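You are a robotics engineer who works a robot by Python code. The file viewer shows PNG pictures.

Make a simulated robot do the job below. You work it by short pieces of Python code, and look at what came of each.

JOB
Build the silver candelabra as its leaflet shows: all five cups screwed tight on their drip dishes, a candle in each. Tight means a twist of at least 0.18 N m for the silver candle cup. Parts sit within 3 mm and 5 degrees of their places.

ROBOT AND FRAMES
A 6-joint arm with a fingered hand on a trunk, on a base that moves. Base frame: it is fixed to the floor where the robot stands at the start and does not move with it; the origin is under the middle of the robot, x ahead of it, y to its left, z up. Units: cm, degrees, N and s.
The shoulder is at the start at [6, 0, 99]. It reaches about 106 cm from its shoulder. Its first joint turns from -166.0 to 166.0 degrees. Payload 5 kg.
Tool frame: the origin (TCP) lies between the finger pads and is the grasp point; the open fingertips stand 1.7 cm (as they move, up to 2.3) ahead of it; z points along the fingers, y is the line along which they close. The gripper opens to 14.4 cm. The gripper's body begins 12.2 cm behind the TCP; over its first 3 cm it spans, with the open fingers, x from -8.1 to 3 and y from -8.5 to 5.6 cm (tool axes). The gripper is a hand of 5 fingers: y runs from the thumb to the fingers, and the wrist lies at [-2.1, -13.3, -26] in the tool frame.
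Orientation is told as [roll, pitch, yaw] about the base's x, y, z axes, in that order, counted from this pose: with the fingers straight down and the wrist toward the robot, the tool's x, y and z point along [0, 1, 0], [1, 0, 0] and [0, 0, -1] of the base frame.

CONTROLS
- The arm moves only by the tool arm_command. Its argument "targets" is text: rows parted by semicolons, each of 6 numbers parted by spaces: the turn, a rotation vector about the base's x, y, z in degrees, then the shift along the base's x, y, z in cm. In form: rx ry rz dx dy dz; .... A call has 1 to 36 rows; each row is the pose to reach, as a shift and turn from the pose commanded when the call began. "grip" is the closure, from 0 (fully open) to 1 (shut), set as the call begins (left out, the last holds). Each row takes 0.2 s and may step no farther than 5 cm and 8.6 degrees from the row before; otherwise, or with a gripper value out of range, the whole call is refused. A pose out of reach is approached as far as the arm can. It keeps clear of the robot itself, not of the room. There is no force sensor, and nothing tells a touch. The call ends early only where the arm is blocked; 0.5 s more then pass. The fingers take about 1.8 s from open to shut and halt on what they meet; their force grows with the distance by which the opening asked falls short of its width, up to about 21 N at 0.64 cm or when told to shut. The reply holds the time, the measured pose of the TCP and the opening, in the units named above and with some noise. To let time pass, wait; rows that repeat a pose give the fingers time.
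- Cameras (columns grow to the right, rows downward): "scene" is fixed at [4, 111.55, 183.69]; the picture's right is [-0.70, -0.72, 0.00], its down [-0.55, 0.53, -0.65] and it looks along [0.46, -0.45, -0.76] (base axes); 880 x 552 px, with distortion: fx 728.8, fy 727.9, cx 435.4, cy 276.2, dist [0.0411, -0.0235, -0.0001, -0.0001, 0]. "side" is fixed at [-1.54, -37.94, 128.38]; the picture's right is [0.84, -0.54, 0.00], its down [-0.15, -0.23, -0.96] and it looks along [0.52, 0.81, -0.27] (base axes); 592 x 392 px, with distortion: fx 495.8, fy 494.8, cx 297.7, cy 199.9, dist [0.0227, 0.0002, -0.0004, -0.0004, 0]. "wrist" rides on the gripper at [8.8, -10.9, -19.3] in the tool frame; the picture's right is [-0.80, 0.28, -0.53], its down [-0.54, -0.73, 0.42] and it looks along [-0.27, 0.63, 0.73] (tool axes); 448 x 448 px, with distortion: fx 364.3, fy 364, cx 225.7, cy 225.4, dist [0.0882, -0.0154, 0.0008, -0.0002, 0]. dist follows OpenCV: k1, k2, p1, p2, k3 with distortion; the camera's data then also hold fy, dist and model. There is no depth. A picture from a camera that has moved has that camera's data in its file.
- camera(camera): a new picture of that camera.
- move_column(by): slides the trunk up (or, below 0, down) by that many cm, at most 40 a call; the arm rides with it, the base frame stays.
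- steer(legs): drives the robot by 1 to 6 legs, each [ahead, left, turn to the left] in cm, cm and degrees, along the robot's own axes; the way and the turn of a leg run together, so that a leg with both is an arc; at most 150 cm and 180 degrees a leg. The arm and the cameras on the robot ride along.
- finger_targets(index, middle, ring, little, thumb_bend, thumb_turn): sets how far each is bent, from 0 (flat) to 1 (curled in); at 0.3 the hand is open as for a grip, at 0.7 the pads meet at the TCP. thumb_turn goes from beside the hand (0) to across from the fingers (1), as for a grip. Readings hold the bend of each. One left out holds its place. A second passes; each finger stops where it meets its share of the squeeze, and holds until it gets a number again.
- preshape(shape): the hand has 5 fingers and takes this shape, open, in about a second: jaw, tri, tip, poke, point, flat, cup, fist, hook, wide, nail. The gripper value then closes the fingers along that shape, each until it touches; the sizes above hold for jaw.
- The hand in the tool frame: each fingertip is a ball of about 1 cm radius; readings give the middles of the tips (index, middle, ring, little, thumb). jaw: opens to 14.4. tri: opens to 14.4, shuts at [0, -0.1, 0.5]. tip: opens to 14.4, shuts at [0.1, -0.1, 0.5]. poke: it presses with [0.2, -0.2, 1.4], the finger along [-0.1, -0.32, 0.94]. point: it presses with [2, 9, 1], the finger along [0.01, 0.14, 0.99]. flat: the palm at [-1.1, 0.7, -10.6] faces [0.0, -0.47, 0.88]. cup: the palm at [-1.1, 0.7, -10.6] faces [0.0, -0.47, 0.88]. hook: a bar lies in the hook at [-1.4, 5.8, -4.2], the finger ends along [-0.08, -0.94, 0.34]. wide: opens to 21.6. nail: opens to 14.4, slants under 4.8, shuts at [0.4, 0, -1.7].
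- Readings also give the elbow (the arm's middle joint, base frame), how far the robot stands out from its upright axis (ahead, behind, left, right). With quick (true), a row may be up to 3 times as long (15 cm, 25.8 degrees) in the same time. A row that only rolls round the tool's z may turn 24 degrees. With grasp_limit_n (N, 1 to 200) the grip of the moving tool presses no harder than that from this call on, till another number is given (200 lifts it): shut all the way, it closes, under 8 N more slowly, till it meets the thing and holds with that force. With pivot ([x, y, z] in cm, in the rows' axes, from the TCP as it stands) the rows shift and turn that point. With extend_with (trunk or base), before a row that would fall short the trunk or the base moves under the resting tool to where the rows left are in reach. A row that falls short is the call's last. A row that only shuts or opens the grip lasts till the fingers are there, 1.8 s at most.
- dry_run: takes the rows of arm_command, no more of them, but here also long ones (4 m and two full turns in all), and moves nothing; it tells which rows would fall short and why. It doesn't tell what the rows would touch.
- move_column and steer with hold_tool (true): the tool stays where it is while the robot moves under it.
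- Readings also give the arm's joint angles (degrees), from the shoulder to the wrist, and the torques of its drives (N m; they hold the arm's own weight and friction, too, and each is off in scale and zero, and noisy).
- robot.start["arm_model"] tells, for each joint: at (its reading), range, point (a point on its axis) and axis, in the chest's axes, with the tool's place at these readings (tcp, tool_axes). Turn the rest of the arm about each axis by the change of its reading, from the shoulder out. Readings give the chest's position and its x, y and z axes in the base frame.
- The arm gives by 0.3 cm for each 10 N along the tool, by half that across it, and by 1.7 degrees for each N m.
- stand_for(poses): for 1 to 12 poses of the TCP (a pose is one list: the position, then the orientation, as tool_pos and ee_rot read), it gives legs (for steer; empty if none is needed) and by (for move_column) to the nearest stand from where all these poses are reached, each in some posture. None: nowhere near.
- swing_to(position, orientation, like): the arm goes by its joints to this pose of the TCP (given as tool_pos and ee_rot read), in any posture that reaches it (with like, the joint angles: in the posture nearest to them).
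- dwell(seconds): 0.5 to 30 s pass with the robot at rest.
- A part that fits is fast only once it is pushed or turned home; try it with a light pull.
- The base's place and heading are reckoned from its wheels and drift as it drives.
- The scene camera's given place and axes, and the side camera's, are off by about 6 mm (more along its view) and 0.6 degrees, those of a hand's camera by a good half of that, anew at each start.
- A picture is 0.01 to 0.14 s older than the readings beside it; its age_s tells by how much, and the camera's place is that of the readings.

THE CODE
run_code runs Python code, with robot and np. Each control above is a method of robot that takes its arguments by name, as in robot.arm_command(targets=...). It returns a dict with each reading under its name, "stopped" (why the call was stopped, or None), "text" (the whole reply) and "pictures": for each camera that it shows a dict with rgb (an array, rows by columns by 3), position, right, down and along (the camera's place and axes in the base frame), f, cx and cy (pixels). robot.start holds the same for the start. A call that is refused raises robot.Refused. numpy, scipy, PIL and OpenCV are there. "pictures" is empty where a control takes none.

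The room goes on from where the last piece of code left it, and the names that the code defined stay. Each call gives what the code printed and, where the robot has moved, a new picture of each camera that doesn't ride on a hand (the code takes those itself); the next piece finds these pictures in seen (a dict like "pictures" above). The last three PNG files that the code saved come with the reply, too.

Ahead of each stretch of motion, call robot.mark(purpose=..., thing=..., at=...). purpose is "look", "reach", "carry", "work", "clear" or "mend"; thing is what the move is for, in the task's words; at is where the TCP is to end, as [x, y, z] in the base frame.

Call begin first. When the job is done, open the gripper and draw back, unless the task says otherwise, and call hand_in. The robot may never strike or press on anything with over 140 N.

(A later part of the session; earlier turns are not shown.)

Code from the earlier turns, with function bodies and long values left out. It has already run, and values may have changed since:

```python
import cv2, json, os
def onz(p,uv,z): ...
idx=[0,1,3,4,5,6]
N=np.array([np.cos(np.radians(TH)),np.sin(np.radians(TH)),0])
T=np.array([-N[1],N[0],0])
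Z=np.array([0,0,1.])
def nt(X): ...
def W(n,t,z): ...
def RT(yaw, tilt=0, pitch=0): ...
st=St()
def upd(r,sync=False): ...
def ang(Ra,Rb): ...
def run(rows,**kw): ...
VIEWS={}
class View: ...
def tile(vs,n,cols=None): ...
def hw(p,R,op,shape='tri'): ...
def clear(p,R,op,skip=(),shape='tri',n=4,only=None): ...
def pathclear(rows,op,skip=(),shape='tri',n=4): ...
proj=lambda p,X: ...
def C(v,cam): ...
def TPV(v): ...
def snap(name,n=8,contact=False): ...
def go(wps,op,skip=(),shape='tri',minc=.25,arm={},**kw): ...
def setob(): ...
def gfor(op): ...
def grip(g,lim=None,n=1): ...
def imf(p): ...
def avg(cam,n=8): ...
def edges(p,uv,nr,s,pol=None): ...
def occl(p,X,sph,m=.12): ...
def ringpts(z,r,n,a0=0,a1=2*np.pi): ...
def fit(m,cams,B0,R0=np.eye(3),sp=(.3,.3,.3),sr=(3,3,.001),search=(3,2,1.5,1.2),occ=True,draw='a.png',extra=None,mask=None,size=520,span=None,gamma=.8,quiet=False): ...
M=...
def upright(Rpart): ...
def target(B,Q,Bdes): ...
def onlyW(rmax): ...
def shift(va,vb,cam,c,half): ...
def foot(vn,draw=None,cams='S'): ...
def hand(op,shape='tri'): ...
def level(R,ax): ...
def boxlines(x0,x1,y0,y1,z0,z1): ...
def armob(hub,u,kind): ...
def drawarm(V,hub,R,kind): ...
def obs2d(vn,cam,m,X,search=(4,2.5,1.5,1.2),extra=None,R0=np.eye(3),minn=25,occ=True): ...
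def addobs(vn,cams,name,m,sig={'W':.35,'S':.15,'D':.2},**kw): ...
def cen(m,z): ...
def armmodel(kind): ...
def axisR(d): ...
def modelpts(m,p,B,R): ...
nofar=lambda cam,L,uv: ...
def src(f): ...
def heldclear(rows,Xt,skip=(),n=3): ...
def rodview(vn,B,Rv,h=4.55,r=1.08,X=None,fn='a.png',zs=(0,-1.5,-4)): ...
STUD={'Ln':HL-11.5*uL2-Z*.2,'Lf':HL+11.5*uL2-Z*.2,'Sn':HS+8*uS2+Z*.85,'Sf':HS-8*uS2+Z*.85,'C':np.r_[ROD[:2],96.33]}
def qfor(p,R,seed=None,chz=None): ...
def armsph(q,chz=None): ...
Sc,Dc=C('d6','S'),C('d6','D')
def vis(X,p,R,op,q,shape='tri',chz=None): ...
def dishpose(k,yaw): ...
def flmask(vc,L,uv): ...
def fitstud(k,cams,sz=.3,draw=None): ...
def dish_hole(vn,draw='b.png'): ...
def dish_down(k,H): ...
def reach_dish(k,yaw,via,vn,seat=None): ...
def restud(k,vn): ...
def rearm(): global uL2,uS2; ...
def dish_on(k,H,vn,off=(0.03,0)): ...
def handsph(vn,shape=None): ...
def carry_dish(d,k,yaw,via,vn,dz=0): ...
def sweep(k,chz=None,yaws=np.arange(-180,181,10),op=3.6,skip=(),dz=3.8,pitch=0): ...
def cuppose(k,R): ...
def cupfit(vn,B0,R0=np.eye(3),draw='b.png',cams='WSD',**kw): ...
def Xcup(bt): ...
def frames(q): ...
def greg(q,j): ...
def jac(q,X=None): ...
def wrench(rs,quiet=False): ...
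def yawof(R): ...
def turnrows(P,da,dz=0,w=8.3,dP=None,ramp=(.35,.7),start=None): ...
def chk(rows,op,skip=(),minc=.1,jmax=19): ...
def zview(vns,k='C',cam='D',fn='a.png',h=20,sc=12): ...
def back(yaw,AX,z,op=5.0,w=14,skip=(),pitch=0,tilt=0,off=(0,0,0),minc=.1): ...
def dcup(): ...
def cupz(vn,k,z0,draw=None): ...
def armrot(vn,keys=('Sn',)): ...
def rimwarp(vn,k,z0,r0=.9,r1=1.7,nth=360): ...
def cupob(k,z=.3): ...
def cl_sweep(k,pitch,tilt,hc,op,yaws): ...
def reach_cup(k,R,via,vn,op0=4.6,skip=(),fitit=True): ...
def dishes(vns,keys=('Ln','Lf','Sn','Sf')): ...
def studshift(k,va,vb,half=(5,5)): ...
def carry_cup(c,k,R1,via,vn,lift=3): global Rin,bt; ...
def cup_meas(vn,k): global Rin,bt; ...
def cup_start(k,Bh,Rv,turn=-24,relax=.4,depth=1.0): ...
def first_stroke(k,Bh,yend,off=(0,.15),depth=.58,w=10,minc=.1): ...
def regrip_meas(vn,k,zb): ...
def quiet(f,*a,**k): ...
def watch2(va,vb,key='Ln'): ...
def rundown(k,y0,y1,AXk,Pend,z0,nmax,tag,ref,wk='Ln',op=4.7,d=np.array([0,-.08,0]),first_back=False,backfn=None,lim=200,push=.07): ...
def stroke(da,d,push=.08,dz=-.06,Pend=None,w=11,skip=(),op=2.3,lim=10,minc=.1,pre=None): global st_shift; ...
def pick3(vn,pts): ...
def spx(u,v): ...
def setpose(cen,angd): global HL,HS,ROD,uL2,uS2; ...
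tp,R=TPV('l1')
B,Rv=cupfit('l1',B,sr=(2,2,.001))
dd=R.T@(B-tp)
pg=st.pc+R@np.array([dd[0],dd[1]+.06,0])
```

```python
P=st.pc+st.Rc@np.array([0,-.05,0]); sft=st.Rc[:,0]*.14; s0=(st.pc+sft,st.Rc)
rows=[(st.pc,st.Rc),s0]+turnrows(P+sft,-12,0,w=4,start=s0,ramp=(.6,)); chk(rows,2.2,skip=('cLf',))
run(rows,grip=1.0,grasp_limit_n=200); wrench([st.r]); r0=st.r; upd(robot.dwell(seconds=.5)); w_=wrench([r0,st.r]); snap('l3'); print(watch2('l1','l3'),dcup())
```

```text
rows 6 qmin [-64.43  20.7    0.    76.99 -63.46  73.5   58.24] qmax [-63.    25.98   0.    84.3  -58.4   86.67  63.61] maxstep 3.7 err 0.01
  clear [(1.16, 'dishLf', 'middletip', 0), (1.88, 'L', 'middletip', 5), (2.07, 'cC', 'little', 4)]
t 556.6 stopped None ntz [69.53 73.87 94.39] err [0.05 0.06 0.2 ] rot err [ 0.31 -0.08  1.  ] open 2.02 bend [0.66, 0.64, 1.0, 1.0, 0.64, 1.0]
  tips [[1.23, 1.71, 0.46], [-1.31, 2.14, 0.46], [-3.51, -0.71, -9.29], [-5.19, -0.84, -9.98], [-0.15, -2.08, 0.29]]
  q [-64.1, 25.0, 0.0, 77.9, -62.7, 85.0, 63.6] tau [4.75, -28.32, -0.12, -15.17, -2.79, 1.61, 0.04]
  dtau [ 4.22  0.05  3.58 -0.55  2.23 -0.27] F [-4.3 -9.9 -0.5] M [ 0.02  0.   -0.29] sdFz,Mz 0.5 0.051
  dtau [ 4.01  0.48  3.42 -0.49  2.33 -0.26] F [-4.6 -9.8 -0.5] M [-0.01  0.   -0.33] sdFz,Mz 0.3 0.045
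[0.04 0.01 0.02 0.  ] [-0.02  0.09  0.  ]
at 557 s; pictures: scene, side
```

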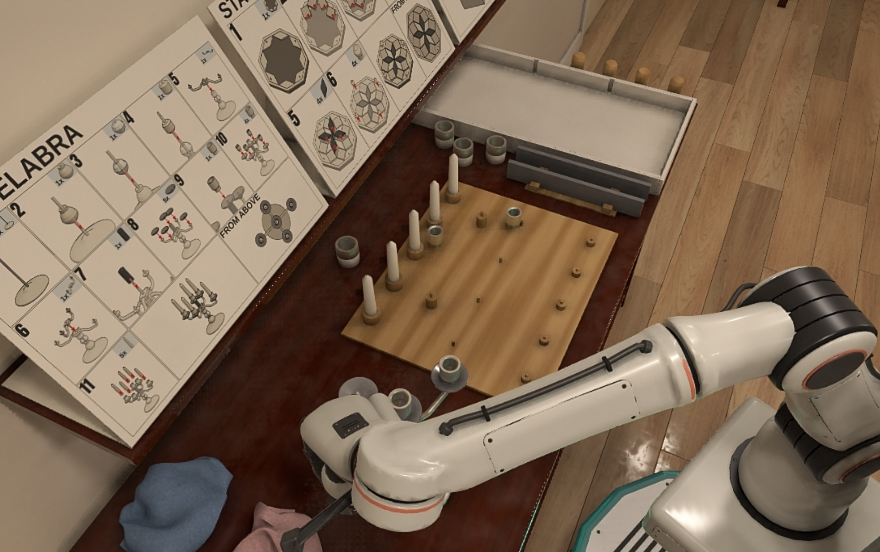

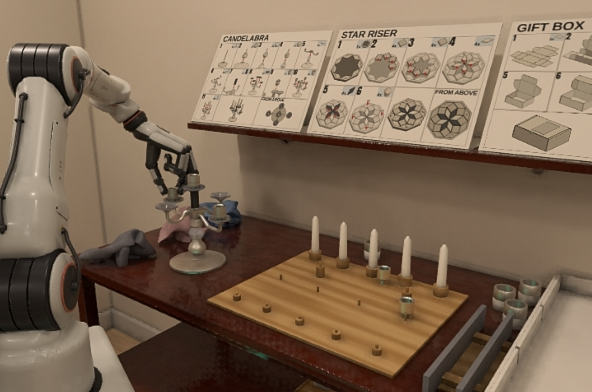

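```python
for y in(-30,-20,70,75,80): 
    R=RT(y); q=qfor(cuppose('D',R),R); print(y,np.round(q[idx]),clear(cuppose('D',R),R,4.6,skip=('cupD','board','table'),n=2))
B=reach_cup('D',RT(75),[(W(61,70,102.5),RT(-18)),(W(59,50,102.5),RT(15)),(W(70,14,95),RT(66))],'m1')
Bc,_=cupfit('m1',STUD['C']+Z*.3,cams='SD',draw=None,sr=(.5,.5,.001)); Bl,_=cupfit('m1',STUD['Ln']+Z*.3,cams='SD',draw=None,sr=(.5,.5,.001)); Bf,_=cupfit('m1',STUD['Lf']+Z*.3,cams='SD',draw=None,sr=(.5,.5,.001))
dishes([('m1','S'),('m1','D')],('Sn','Sf'))
```

```text
-30 [ 12.  24. 100.  -3.  22.  -9.] [(1.88, 'ped', 'indextip'), (2.27, 'peg4', 'thumbtip')]
-20 [ 14.  25.  98.  16.  25. -39.] [(1.13, 'ped', 'index'), (2.05, 'peg4', 'thumbtip')]
70 [  20.   58.   44.   -2.  112. -149.] [(0.99, 'ped', 'middletip'), (1.88, 'peg4', 'thumbtip')]
75 [  19.   61.   38.   -7.  119. -155.] [(1.39, 'ped', 'middletip'), (1.98, 'peg4', 'thumbtip')]
80 [  19.   65.   31.  -13.  127. -162.] [(1.76, 'ped', 'middletip'), (2.09, 'peg4', 'thumbtip')]
rows 42 qmin [ -65.35  -19.27    0.     29.53  -64.22   52.43 -157.04] qmax [ 19.17  61.08   0.   117.46  16.54 130.26  63.66] maxstep 8.4 err 0.01
  clear [(0.67, 'cupD', 'thumbtip', 41), (0.87, 'cLf', 'middletip', 0), (1.27, 'dishLf', 'middletip', 0)]
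t 568.0 stopped None ntz [73.71  4.29 80.45] err [ 0.21 -0.15  0.03] rot err [-0.05  0.22  0.1 ] open 4.67 bend [0.57, 0.58, 0.95, 0.96, 0.56, 1.0]
  tips [[1.28, 3.13, 0.56], [-1.3, 3.18, 0.54], [-3.5, -0.97, -7.97], [-5.2, -1.23, -8.76], [-0.06, -3.3, 0.4]]
  q [19.0, 61.4, 0.0, 37.2, -7.2, 119.7, -155.1] tau [0.71, -36.56, -0.05, -16.81, 2.13, 2.12, 0.3]
fit ntz [73.51  4.14 77.  ] axis(n,t deg) [-0. -0.] yaw 0.0 sd [0.02 0.02 0.03 0.01 0.01 0.  ] bias [ 0.35 -0.08 -0.04] npts [193, 38, 62]
[ 0.   -0.22  3.48]
fit ntz [67.52 62.16 96.55] axis(n,t deg) [-0.17 -0.08] yaw 0.0 sd [0.12 0.1  0.27 0.47 0.48 0.  ] bias [0.13 0.  ] npts [112, 0]
fit ntz [65.56 50.82 90.78] axis(n,t deg) [-0.01  0.08] yaw 0.0 sd [0.12 0.12 0.26 0.46 0.44 0.  ] bias [0.1 0. ] npts [101, 0]
fit ntz [69.46 73.48 90.8 ] axis(n,t deg) [-0.03 -0.04] yaw -0.0 sd [0.12 0.06 0.28 0.4  0.41 0.  ] bias [0.19 0.  ] npts [113, 0]
Sn [59.58 63.36 93.84] vs [59.64 63.53 92.64] [0.49 0.86]
Sf [75.32 60.67 93.62] vs [75.42 60.89 92.64] [0.09 0.28]
at 568 s; pictures: scene, side, b.png
```

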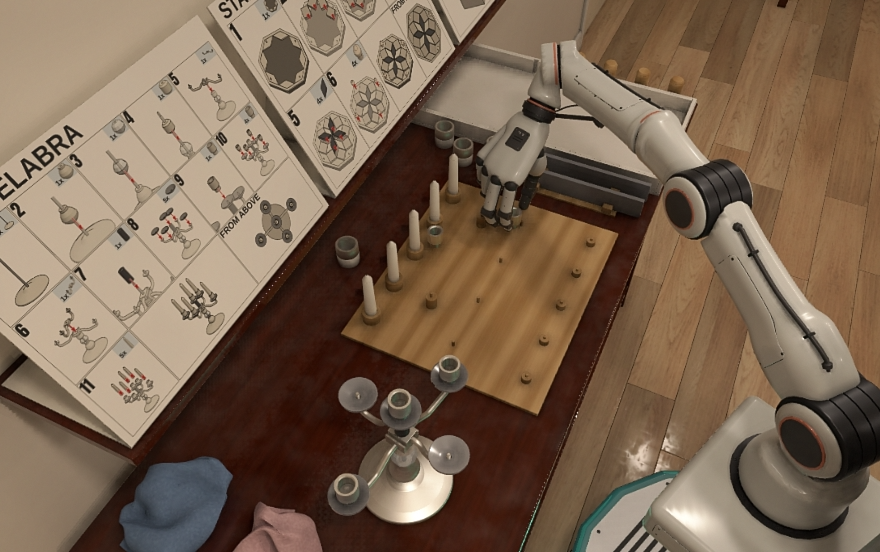

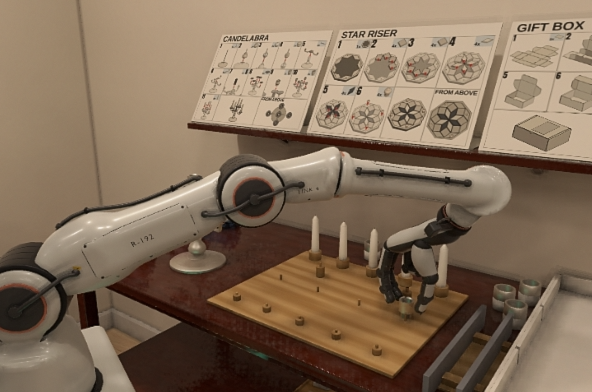

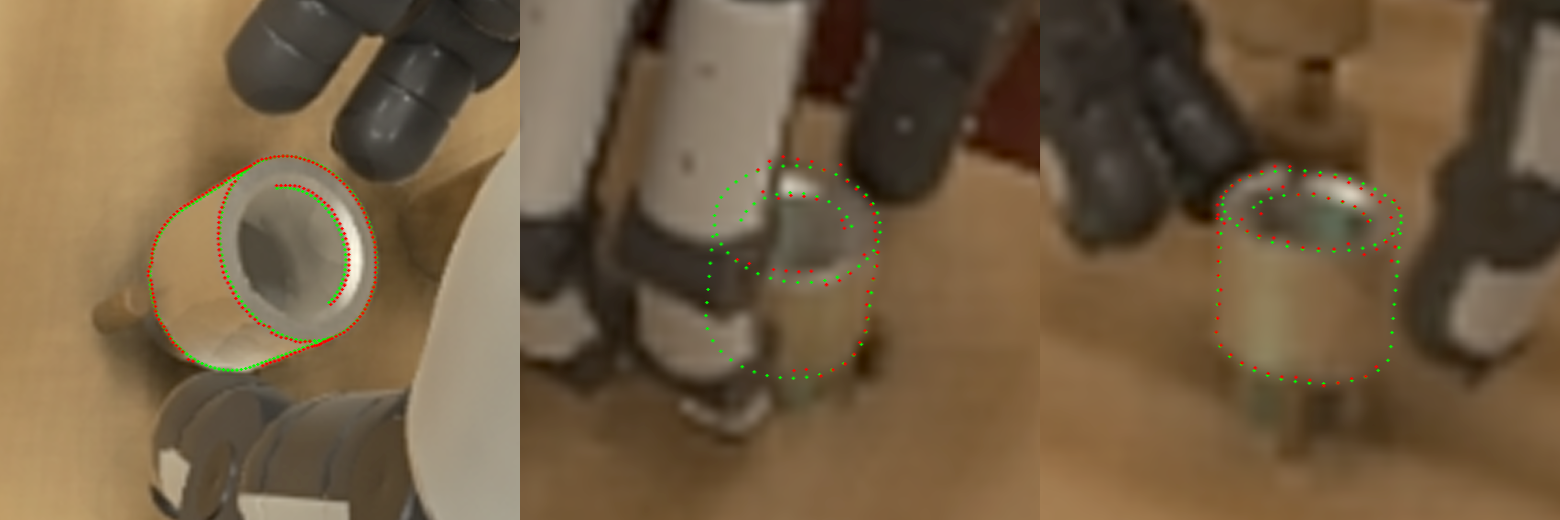

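```python
grip(1.0,12)
if st.r['opening']>2.45: grip(1.0)
snap('m2'); tp,R=TPV('m2'); B,Rv=cupfit('m2',B,draw=None); bt=R.T@(B-tp); print(bt,dcup())
setpose(W(67.51,62.15,0),-9.77)
STUD['Sf']=W(75.35,60.74,92.64); STUD['Sn']=W(59.60,63.44,92.64)
old={'Sf':W(75.18,61.44,92.64),'Sn':W(59.19,60.85,92.64)}
for k in('Sf','Sn'):
    A=cv2.cvtColor(VIEWS['j2']['S']['rgbf'],cv2.COLOR_RGB2GRAY); Bm=cv2.cvtColor(VIEWS['m2']['S']['rgbf'],cv2.COLOR_RGB2GRAY)
    ca=proj(Sc,old[k]+Z*.8); cb=proj(Sc,STUD[k]+Z*.8); x,y=np.round(ca).astype(int); h=5
    w=np.eye(2,3,dtype=np.float32); w[:,2]=np.array([x-h,y-h])+cb-ca
    cc,w=cv2.findTransformECC(A[y-h:y+h+1,x-h:x+h+1].copy(),Bm,w,cv2.MOTION_TRANSLATION,(3,60,1e-5),None,3)
    print(k,cc,nt(onz(Sc,ca+w[:,2]-[x-h,y-h],93.44)))
vs=[]
for vn,c,h,sc in(('m2','S',12,16),('l1','D',10,19.2)):
    for k in ['Sn','Sf']:
        X=STUD[k]; V=View(C(vn,c),center=proj(C(vn,c),X+Z*.7),half=h,sc=sc,gamma=1); V.circ(X+Z*.3,.3); V.circ(X+Z*1.28,.22,(255,0,0)); vs.append(V)
tile(vs,'a.png',4)
```

```text
t 569.9 stopped None ntz [73.67  4.28 80.42] err [ 0.17 -0.17  0.  ] rot err [-0.05  0.22  0.1 ] open 2.22 bend [0.66, 0.66, 0.99, 1.0, 0.62, 1.0]
  tips [[1.26, 1.79, 0.45], [-1.15, 1.73, 0.49], [-3.57, -1.06, -8.73], [-5.1, -1.02, -9.43], [-0.06, -2.52, 0.42]]
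  q [19.0, 61.3, 0.0, 37.6, -7.1, 119.4, -155.1] tau [0.54, -36.58, -0.17, -17.32, 2.11, 2.19, 0.34]
fit ntz [73.56  4.18 76.97] axis(n,t deg) [ 0.3  -0.64] yaw -0.0 sd [0.03 0.04 0.04 0.68 0.4  0.  ] bias [ 0.21  0.02 -0.04] npts [174, 29, 52]
[-0.01 -0.14  3.47] [ 0.01 -0.21  0.  ]
Sf 0.9595300418214124 [75.36 60.7  93.44]
Sn 0.9661047138413894 [59.56 63.44 93.44]
at 570 s; pictures: scene, side, a.png
```

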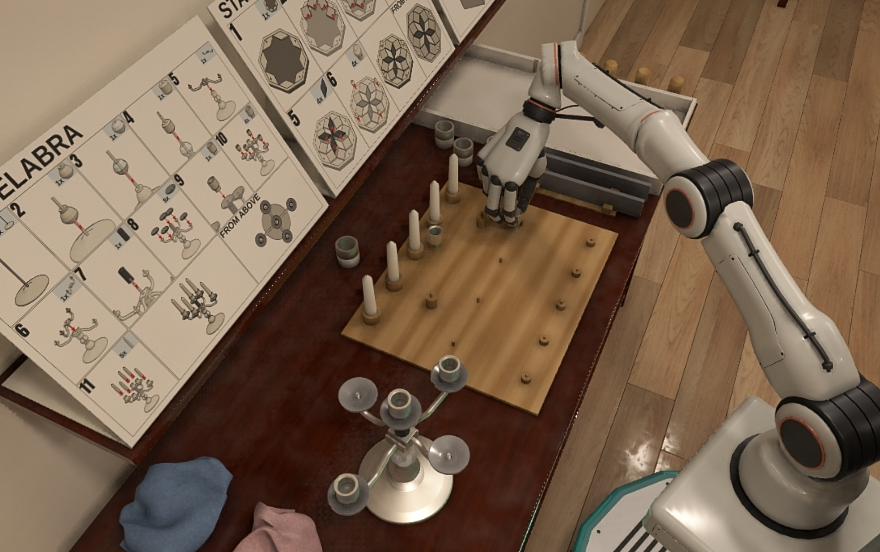

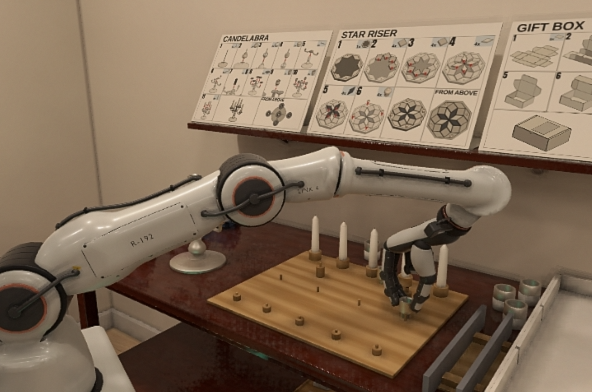

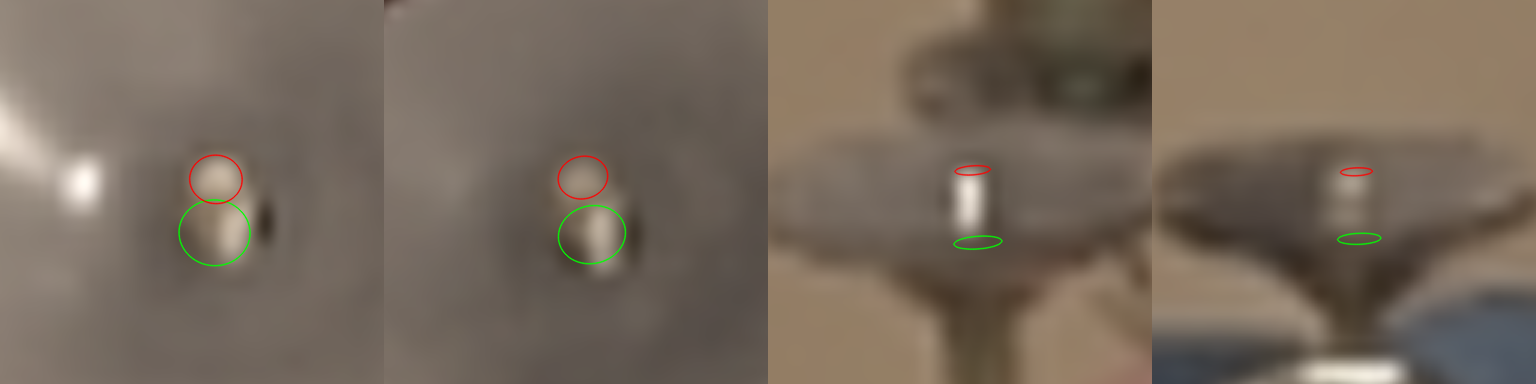

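```python
STUD['Sf']=W(75.35,60.72,92.64); STUD['Sn']=W(59.58,63.44,92.64)
vs=[]
for vn in('f9','g5b','g4a'):
    tp,R=TPV(vn); op=VIEWS[vn]['r']['opening']; X,r_,l=hw(tp,R,op)
    V=View(C(vn,'D'),center=proj(Dc,tp+Z*4),half=40,sc=8,gamma=.7)
    for x,rr,ll in zip(X,r_,l):
        if ll.startswith(('thumb','index','middle')): V.ball(x,rr)
    vs.append(V)
tile(vs,'a.png')
```

```text
at 570 s; pictures: a.png
```

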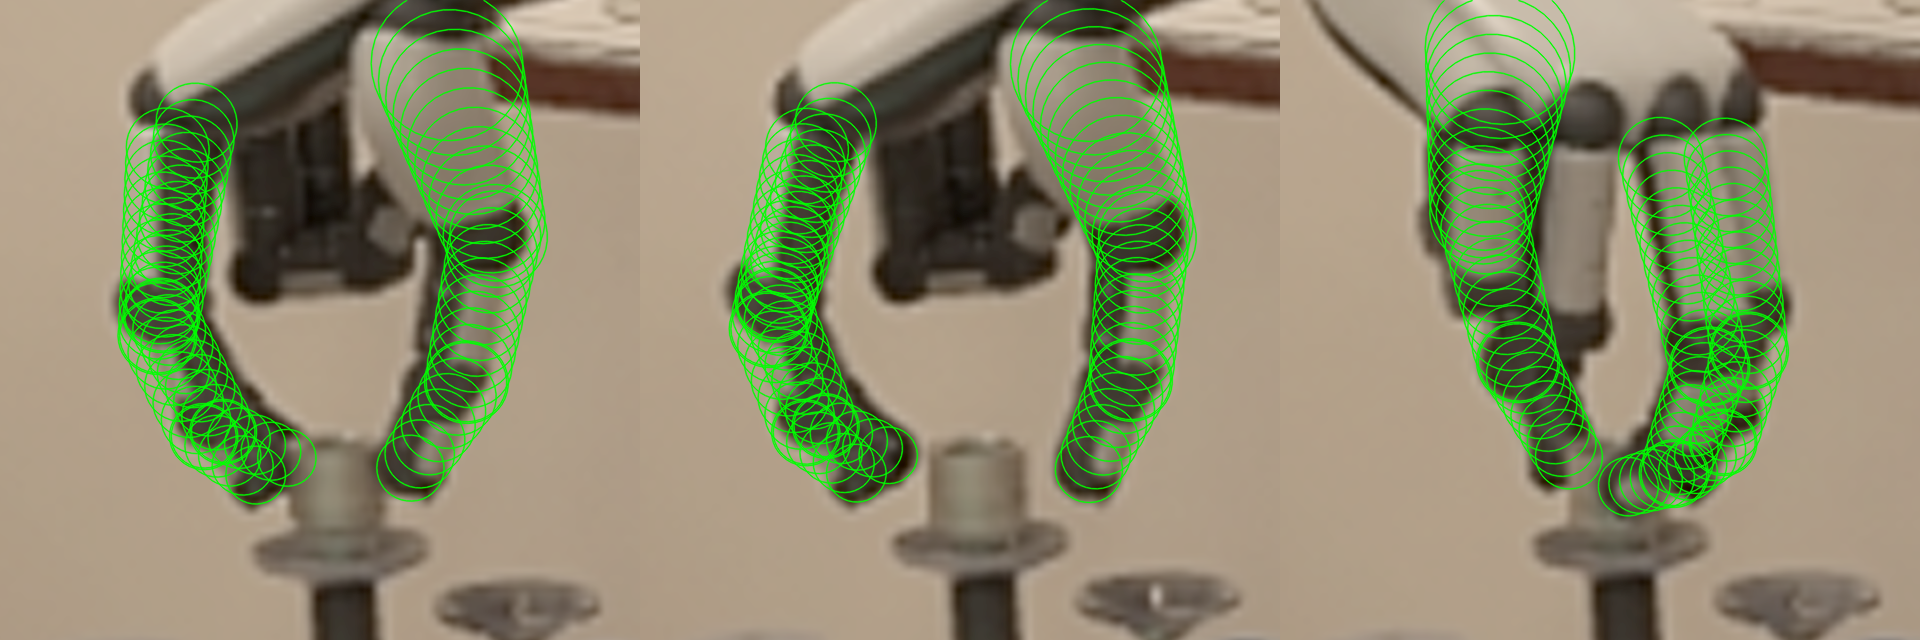

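```python
Bh,Rv=carry_cup('D','Sf',RT(75),[(W(73.5,14,92),RT(75)),(W(75.3,48,100.5),RT(75))],'m3')
```

```text
rows 22 qmin [ -29.67   24.22    0.     37.6    -7.88   81.89 -155.1 ] qmax [ 19.    61.3    0.    71.98  12.17 121.51 -97.29] maxstep 5.0 err 0.01
  clear [(1.33, 'ped', 'middle', 0), (2.07, 'peg4', 'thumbtip', 0), (2.8, 'dishSf', 'middletip', 21), (2.91, 'board', 'middletip', 0)]
  OK
[(0.48, 'peg4', 0), (0.66, 'S', 21), (0.75, 'dishSf', 21)]
t 575.5 stopped None ntz [75.4  60.68 98.05] err [ 0.02 -0.18  0.04] rot err [-0.17  0.15  0.1 ] open 2.23 bend [0.66, 0.66, 1.0, 1.0, 0.62, 1.0]
  tips [[1.31, 1.75, 0.45], [-1.15, 1.73, 0.49], [-3.43, -0.59, -9.31], [-5.18, -0.72, -10.06], [0.06, -2.45, 0.43]]
  q [-29.2, 25.9, 0.0, 71.5, 12.1, 82.5, -98.3] tau [0.61, -28.72, -0.06, -19.43, 2.15, 0.78, 0.31]
  dtau [-0.04  0.4  -0.33 -0.06  0.07 -0.  ] F [-0.2 -0.1  0. ] M [-0.01  0.02  0.02] sdFz,Mz 0.5 0.053
fit ntz [75.39 60.56 94.55] axis(n,t deg) [ 0.03 -0.93] yaw 0.0 sd [0.03 0.05 0.03 0.73 0.43 0.  ] bias [ 0.32 -0.54  0.04] npts [159, 72, 32]
fit ntz [75.27 60.54 94.5 ] axis(n,t deg) [-0.46 -0.78] yaw -0.0 sd [0.06 0.04 0.04 0.47 0.97 0.  ] bias [-0.01  0.02] npts [82, 32]
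bottom [75.33 60.55 94.53] rel stud [-0.02 -0.17  1.89] in tool [ 0.02 -0.14  3.53] [ 0.07 -0.19  0.  ]
at 575 s; pictures: scene, side, b.png
```

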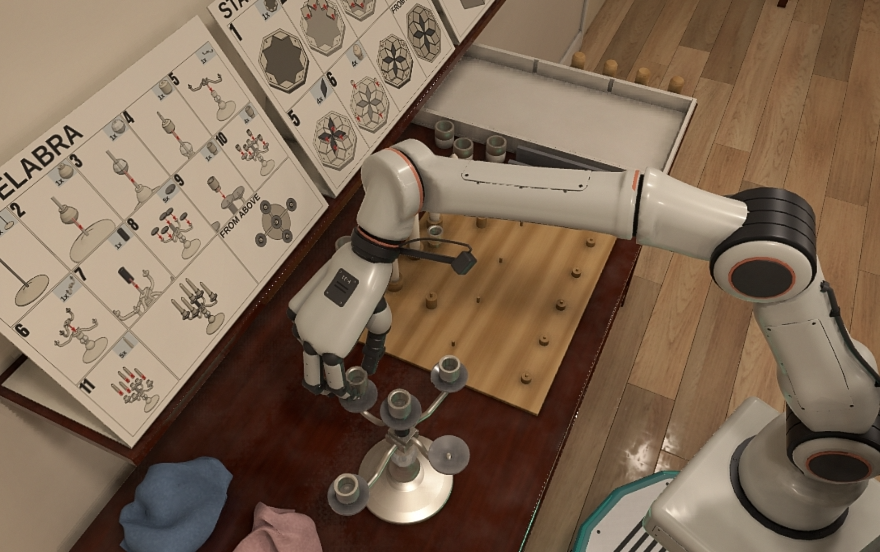

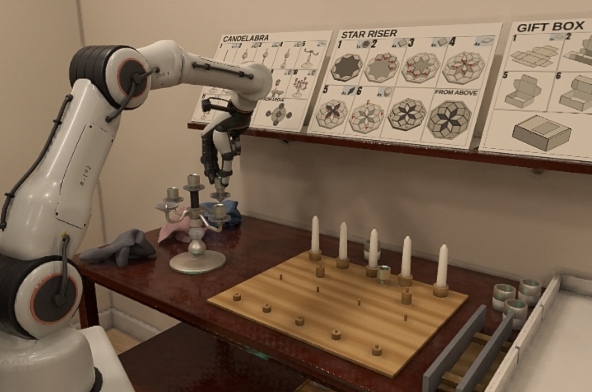

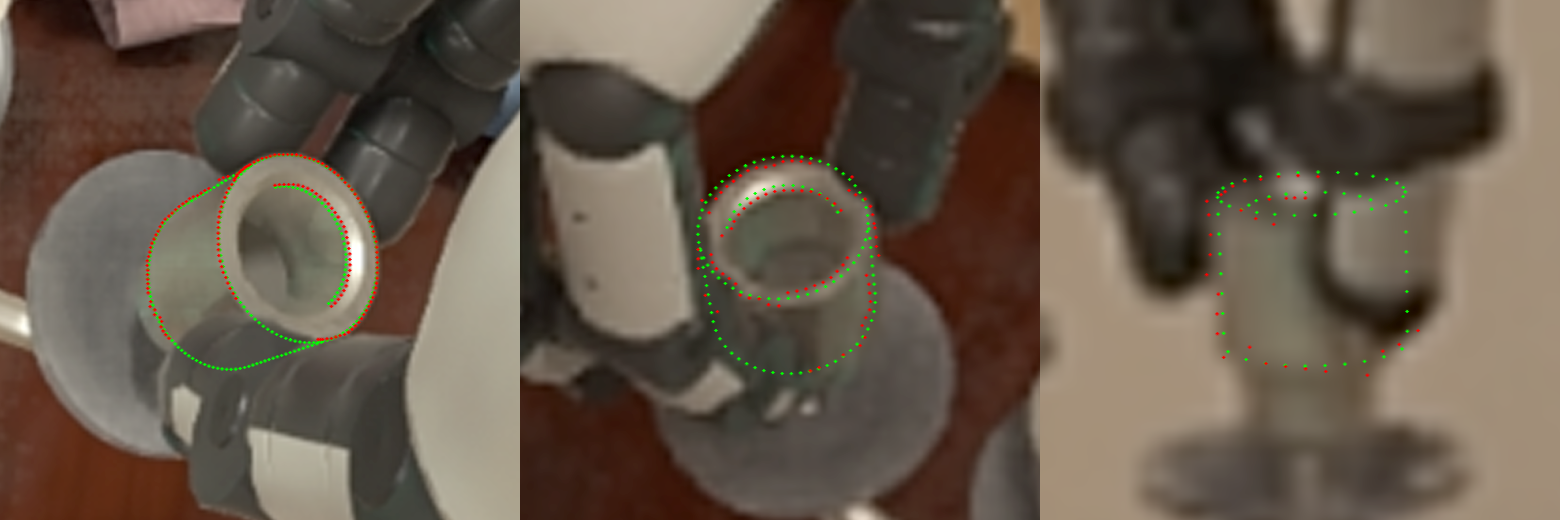

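```python
w_=cup_start('Sf',Bh,Rv,relax=.3); Bh,Rv=cup_meas('m4','Sf')
```

```text
rows 7 qmin [-32.63  18.08   0.    71.46  11.69  60.   -98.3 ] qmax [-29.2   26.34   0.    83.88  13.16  82.5  -66.76] maxstep 6.9 err 0.0
  clear [(1.88, 'dishSf', 'indextip', 6), (2.38, 'S', 'thumbtip', 6), (3.08, 'dishC', 'thumbtip', 6)]
t 577.6 stopped None ntz [75.4  60.87 97.3 ] err [-0.07 -0.1   0.18] rot err [ 0.14 -0.04  0.1 ] open 2.12 bend [0.65, 0.65, 1.0, 1.0, 0.62, 1.0]
  tips [[1.28, 1.79, 0.65], [-1.28, 1.9, 0.49], [-3.43, -0.59, -9.31], [-5.18, -0.72, -10.06], [0.12, -2.37, 0.37]]
  q [-32.1, 17.6, 0.0, 84.3, 12.2, 60.4, -67.7] tau [0.73, -26.75, -0.08, -20.34, 1.57, -0.39, 0.27]
  dtau [ 0.12 -0.15 -0.46  0.05 -0.04 -0.04] F [ 0.2 -0.   0.6] M [0.01 0.01 0.06] sdFz,Mz 0.5 0.054
fit ntz [75.36 60.68 93.78] axis(n,t deg) [-0.57  1.37] yaw -0.0 sd [0.03 0.04 0.03 0.62 0.43 0.  ] bias [0.14 0.03 0.05] npts [174, 81, 26]
fit ntz [75.3  60.67 93.72] axis(n,t deg) [-0.39  1.54] yaw -0.0 sd [0.04 0.05 0.06 0.66 0.5  0.  ] bias [0.18 0.05] npts [83, 24]
bottom [75.33 60.67 93.75] rel stud [-0.02 -0.05  1.11] in tool [-0.02 -0.21  3.46] [ 0.05 -0.1   0.  ]
at 578 s; pictures: scene, side, b.png
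```

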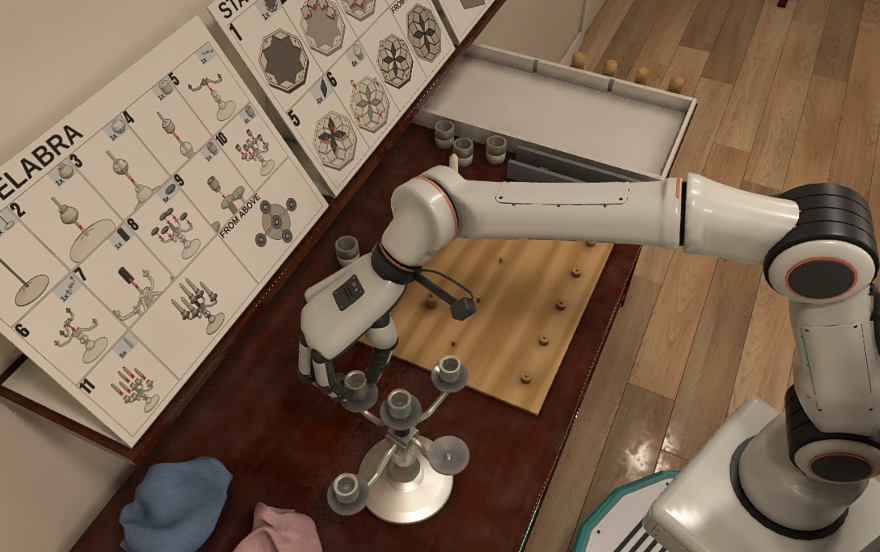

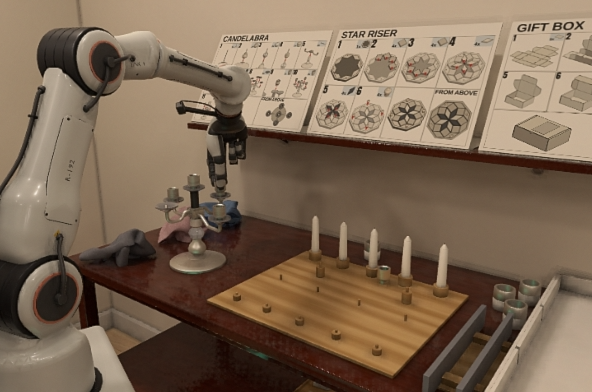

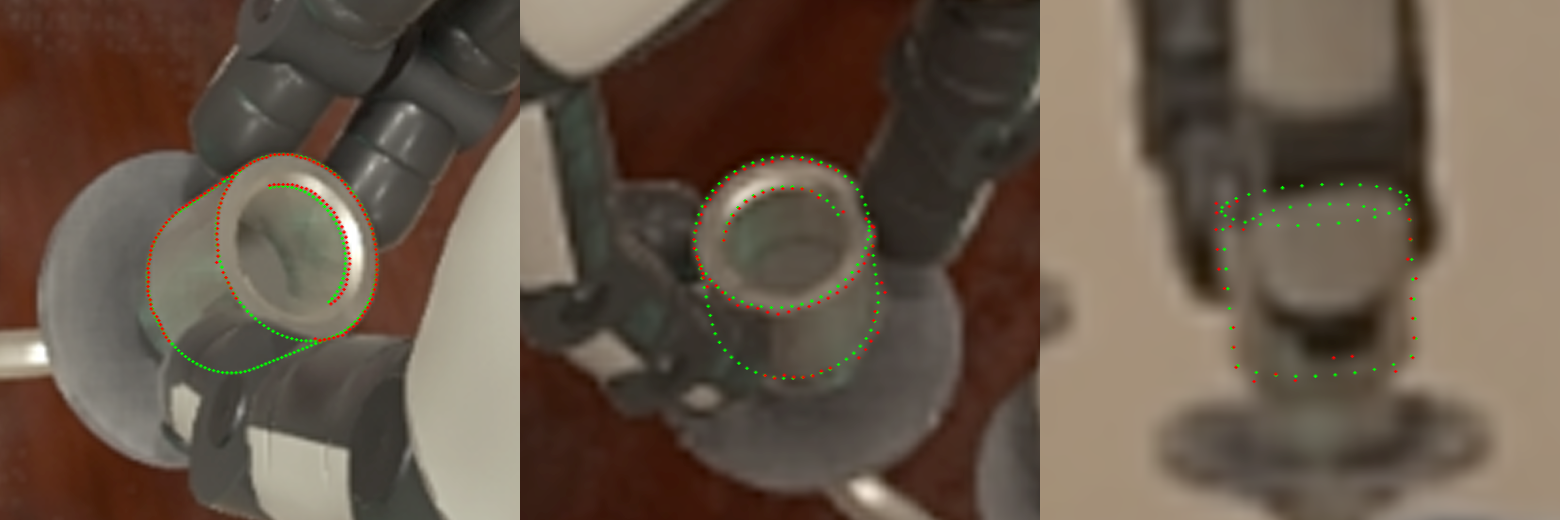

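```python
k='Sf'; Bh[2]-=.1
first_stroke(k,Bh,-80,off=(0.05,.25),minc=.2); snap('m5'); print(watch2('m3','m5'))
def back2rows(yaw,AX,z,h,u0,u1,w=14):
    y0=yawof(st.Rc); Rs=RT(y0); ps=np.r_[AX[:2],z]
    rows=[((st.pc+ps)/2,Rs),(ps,Rs)] if (np.linalg.norm(st.pc-ps)>.2 or ang(st.Rc,Rs)>.1) else [(ps+Z*.02,Rs)]
    tr=turnrows(ps,yaw-y0,0,w=w,start=(ps,Rs),ramp=(.3,.65)); ys=[y0+(yaw-y0)*0]; out=[]
    cum=np.cumsum([ang(a[1],b[1]) for a,b in zip([(ps,Rs)]+tr[:-1],tr)])/abs(yaw-y0)
    sm=lambda x:(lambda t:t*t*(3-2*t))(np.clip(x,0,1))
    for (p,R),u in zip(tr,cum): out.append((p+Z*h*sm(u/u0)*sm((1-u)/(1-u1)),R))
    return rows+out
AXk=STUD[k]+N*.03+T*.2; zk=STUD[k][2]+.68+3.6
for op in(4.2,4.6):
    for h in(0,1.5,2.5,3.2):
        print(op,h,pathclear(back2rows(112,AXk,zk-.35,h,.25,.6),op,n=3))
```

```text
pivot cmd rel [0.   0.08 4.48]
rows 16 qmin [-52.64  12.58   0.    50.5  -80.01  45.92 -67.7 ] qmax [-32.1   40.78   0.    91.79  12.2  128.14  64.54] maxstep 17.9 err 0.01
  clear [(0.64, 'cC', 'thumb', 6), (0.73, 'dishC', 'thumbtip', 6), (1.41, 'dishSf', 'indextip', 15)]
t 581.3 stopped None ntz [75.51 60.66 96.88] err [ 0.05 -0.11  0.23] rot err [-0.13 -0.59  0.1 ] open 2.17 bend [0.66, 0.66, 1.0, 1.0, 0.62, 1.0]
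  tips [[1.33, 1.59, 0.62], [-1.22, 1.79, 0.51], [-3.43, -0.59, -9.31], [-5.18, -0.72, -10.06], [0.01, -2.38, 0.41]]
  q [-52.1, 39.4, 0.0, 52.3, -79.1, 126.5, 64.7] tau [0.44, -29.92, -0.08, -16.85, -1.8, -0.83, 0.44]
  dtau [-0.08  3.03  1.22  0.35 -0.27  0.13] F [ 2.8  1.  -4.6] M [-0.03 -0.02 -0.05] sdFz,Mz 0.5 0.05
[ 0.   -0.01 -0.01  0.01]
4.2 0 [(-0.11, 'cC', 'thumb', 7), (-0.08, 'dishC', 'thumbtip', 7), (1.39, 'dishSf', 'indextip', 1)]
4.2 1.5 [(0.19, 'cC', 'thumb', 7), (0.72, 'dishC', 'thumbtip', 7), (1.39, 'dishSf', 'indextip', 1)]
4.2 2.5 [(0.64, 'cC', 'thumb', 7), (1.27, 'dishC', 'thumbtip', 7), (1.39, 'dishSf', 'indextip', 1)]
4.2 3.2 [(1.07, 'cC', 'thumbtip', 7), (1.39, 'dishSf', 'indextip', 1), (1.73, 'dishC', 'thumbtip', 7)]
4.6 0 [(-0.22, 'dishC', 'thumbtip', 7), (-0.2, 'cC', 'thumb', 7), (1.43, 'dishSf', 'indextip', 1)]
4.6 1.5 [(0.07, 'cC', 'thumb', 7), (0.56, 'dishC', 'thumbtip', 7), (1.43, 'dishSf', 'indextip', 1)]
4.6 2.5 [(0.56, 'cC', 'thumb', 7), (1.11, 'dishC', 'thumbtip', 7), (1.43, 'dishSf', 'indextip', 1)]
4.6 3.2 [(0.95, 'cC', 'thumbtip', 7), (1.43, 'dishSf', 'indextip', 1), (1.6, 'dishC', 'thumbtip', 7)]
at 581 s; pictures: scene, side
```

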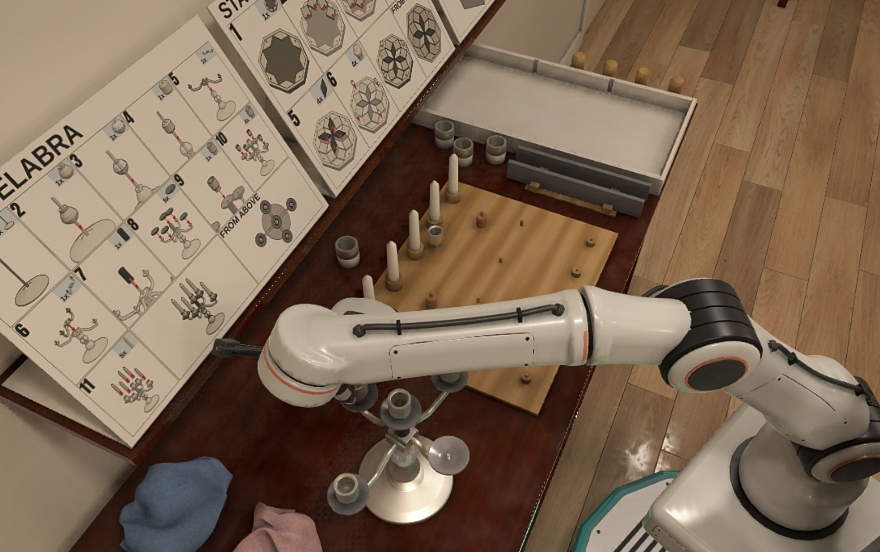

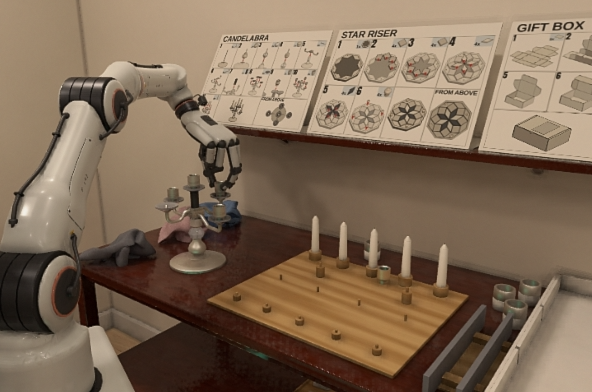

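```python
def back2(yaw,AX,z,h,u0,u1,op=4.4,minc=.4):
    for w in(12,8.4):
        rows=back2rows(yaw,AX,z,h,u0,u1,w); chk(rows,op,minc=minc,jmax=30)
        try: return run(rows,grip=gfor(op))
        except robot.Refused as e: print('refused',e)
back2(112,AXk,zk,3.2,.25,.6); B,d_=regrip_meas('m6',k,STUD[k][2]+.66); cupz('m6',k,93.3); print(watch2('m3','m6'))
```

```text
rows 21 qmin [ -53.02   11.25    0.     42.1   -81.02   50.21 -140.58] qmax [-29.18  45.68   0.    88.82  12.57 128.91  64.7 ] maxstep 20.5 err 0.01
  clear [(1.2, 'cC', 'thumbtip', 8), (1.63, 'dishSf', 'indextip', 0), (1.89, 'dishC', 'index', 20)]
refused row 5 steps farther than a row can; nothing moved
rows 27 qmin [ -53.04   11.23    0.     42.1   -81.02   50.12 -140.58] qmax [-29.2   45.68   0.    88.85  12.45 128.91  64.7 ] maxstep 15.3 err 0.01
  clear [(1.2, 'cC', 'thumbtip', 11), (1.63, 'dishSf', 'indextip', 0), (1.89, 'dishC', 'index', 26)]
t 587.0 stopped None ntz [75.47 60.89 97.02] err [ 0.09 -0.03  0.1 ] rot err [ 0.32  0.02 -0.1 ] open 4.51 bend [0.58, 0.58, 0.95, 0.96, 0.57, 1.0]
  tips [[1.17, 3.22, 0.53], [-1.16, 3.27, 0.49], [-3.47, -1.0, -7.87], [-5.14, -1.27, -8.84], [0.09, -3.3, 0.39]]
  q [-29.5, 45.1, 0.0, 42.9, -5.6, 122.6, -141.1] tau [0.12, -33.08, -0.13, -17.61, 2.25, 1.97, 0.31]
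m6 cup [0.11 0.06 0.67] in tool [ 0.   -0.07  3.67]
m6 cup bottom z 93.386 above flange 0.746 side -0.098 dish [75.36 60.73 93.77]
[-0.01 -0.   -0.02 -0.02]
at 587 s; pictures: scene, side, b.png
```

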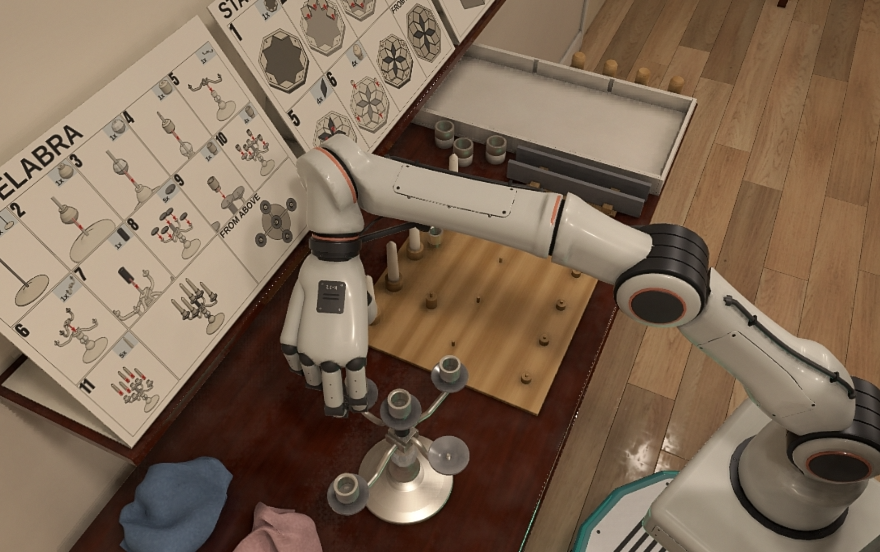

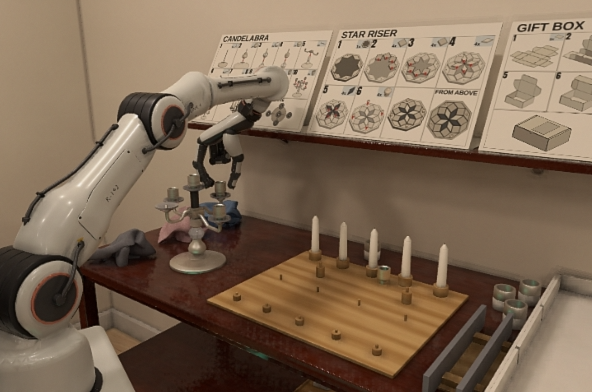

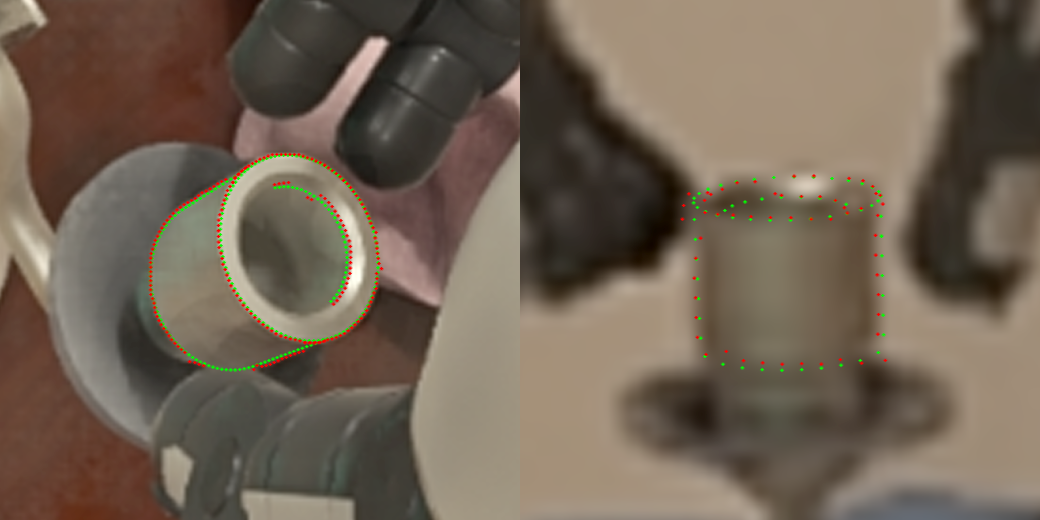

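```python
def back2(yaw,AX,z,h,u0,u1,op=4.4,minc=.4):
    rows=back2rows(yaw,AX,z,h,u0,u1,8.4); chk(rows,op,minc=minc,jmax=30); return run(rows,grip=gfor(op))
zk-=.03
zk=rundown('Sf',112,-80,AXk,STUD['Sf']+N*.0+T*.22,zk,6,'n','m3',backfn=lambda z:back2(112,AXk,z,3.2,.25,.6),lim=12,push=.08)
```

```text
n0a t 592.7 F [ 0.6  1.5 -3. ] M [-0.06 -0.01 -0.03] rot err 0.0 open 2.39 shift foot,arm [-0.   -0.01 -0.    0.01] None
n1b cup bottom z 93.338 above flange 0.698 side -0.099 dish [75.35 60.73 93.77]
n1a t 604.5 F [ 1.6 -1.2 -2.5] M [-0.03  0.   -0.06] rot err 0.2 open 1.96 shift foot,arm [ 0.   -0.01 -0.    0.01] None
n2b cup bottom z 93.267 above flange 0.627 side -0.089 dish [75.28 60.66 93.77]
n2a t 615.4 F [ 2.4 -0.1 -2.7] M [-0.03 -0.02  0.05] rot err 0.2 open 2.22 shift foot,arm [ 0.   -0.01 -0.    0.01] None
n3b cup bottom z 93.223 above flange 0.583 side -0.086 dish [75.42 60.75 93.77]
n3a t 626.8 F [-2.3  1.  -1.9] M [-0.06 -0.02 -0.04] rot err 0.2 open 2.25 shift foot,arm [-0.   -0.01 -0.    0.01] None
n4b cup bottom z 93.174 above flange 0.534 side -0.089 dish [75.45 60.72 93.77]
n4a t 638.7 F [ 2.7  2.  -2.5] M [-0.03 -0.01 -0.04] rot err -0.1 open 2.12 shift foot,arm [ 0.   -0.01 -0.02 -0.  ] None
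n5b cup bottom z 93.105 above flange 0.465 side -0.094 dish [75.38 60.68 93.77]
n5a t 650.3 F [-2.1 -1.8 -4. ] M [-0.12 -0.05 -0.04] rot err 0.2 open 2.18 shift foot,arm [ 0.   -0.01 -0.01  0.01] None
at 650 s; pictures: scene, side
```

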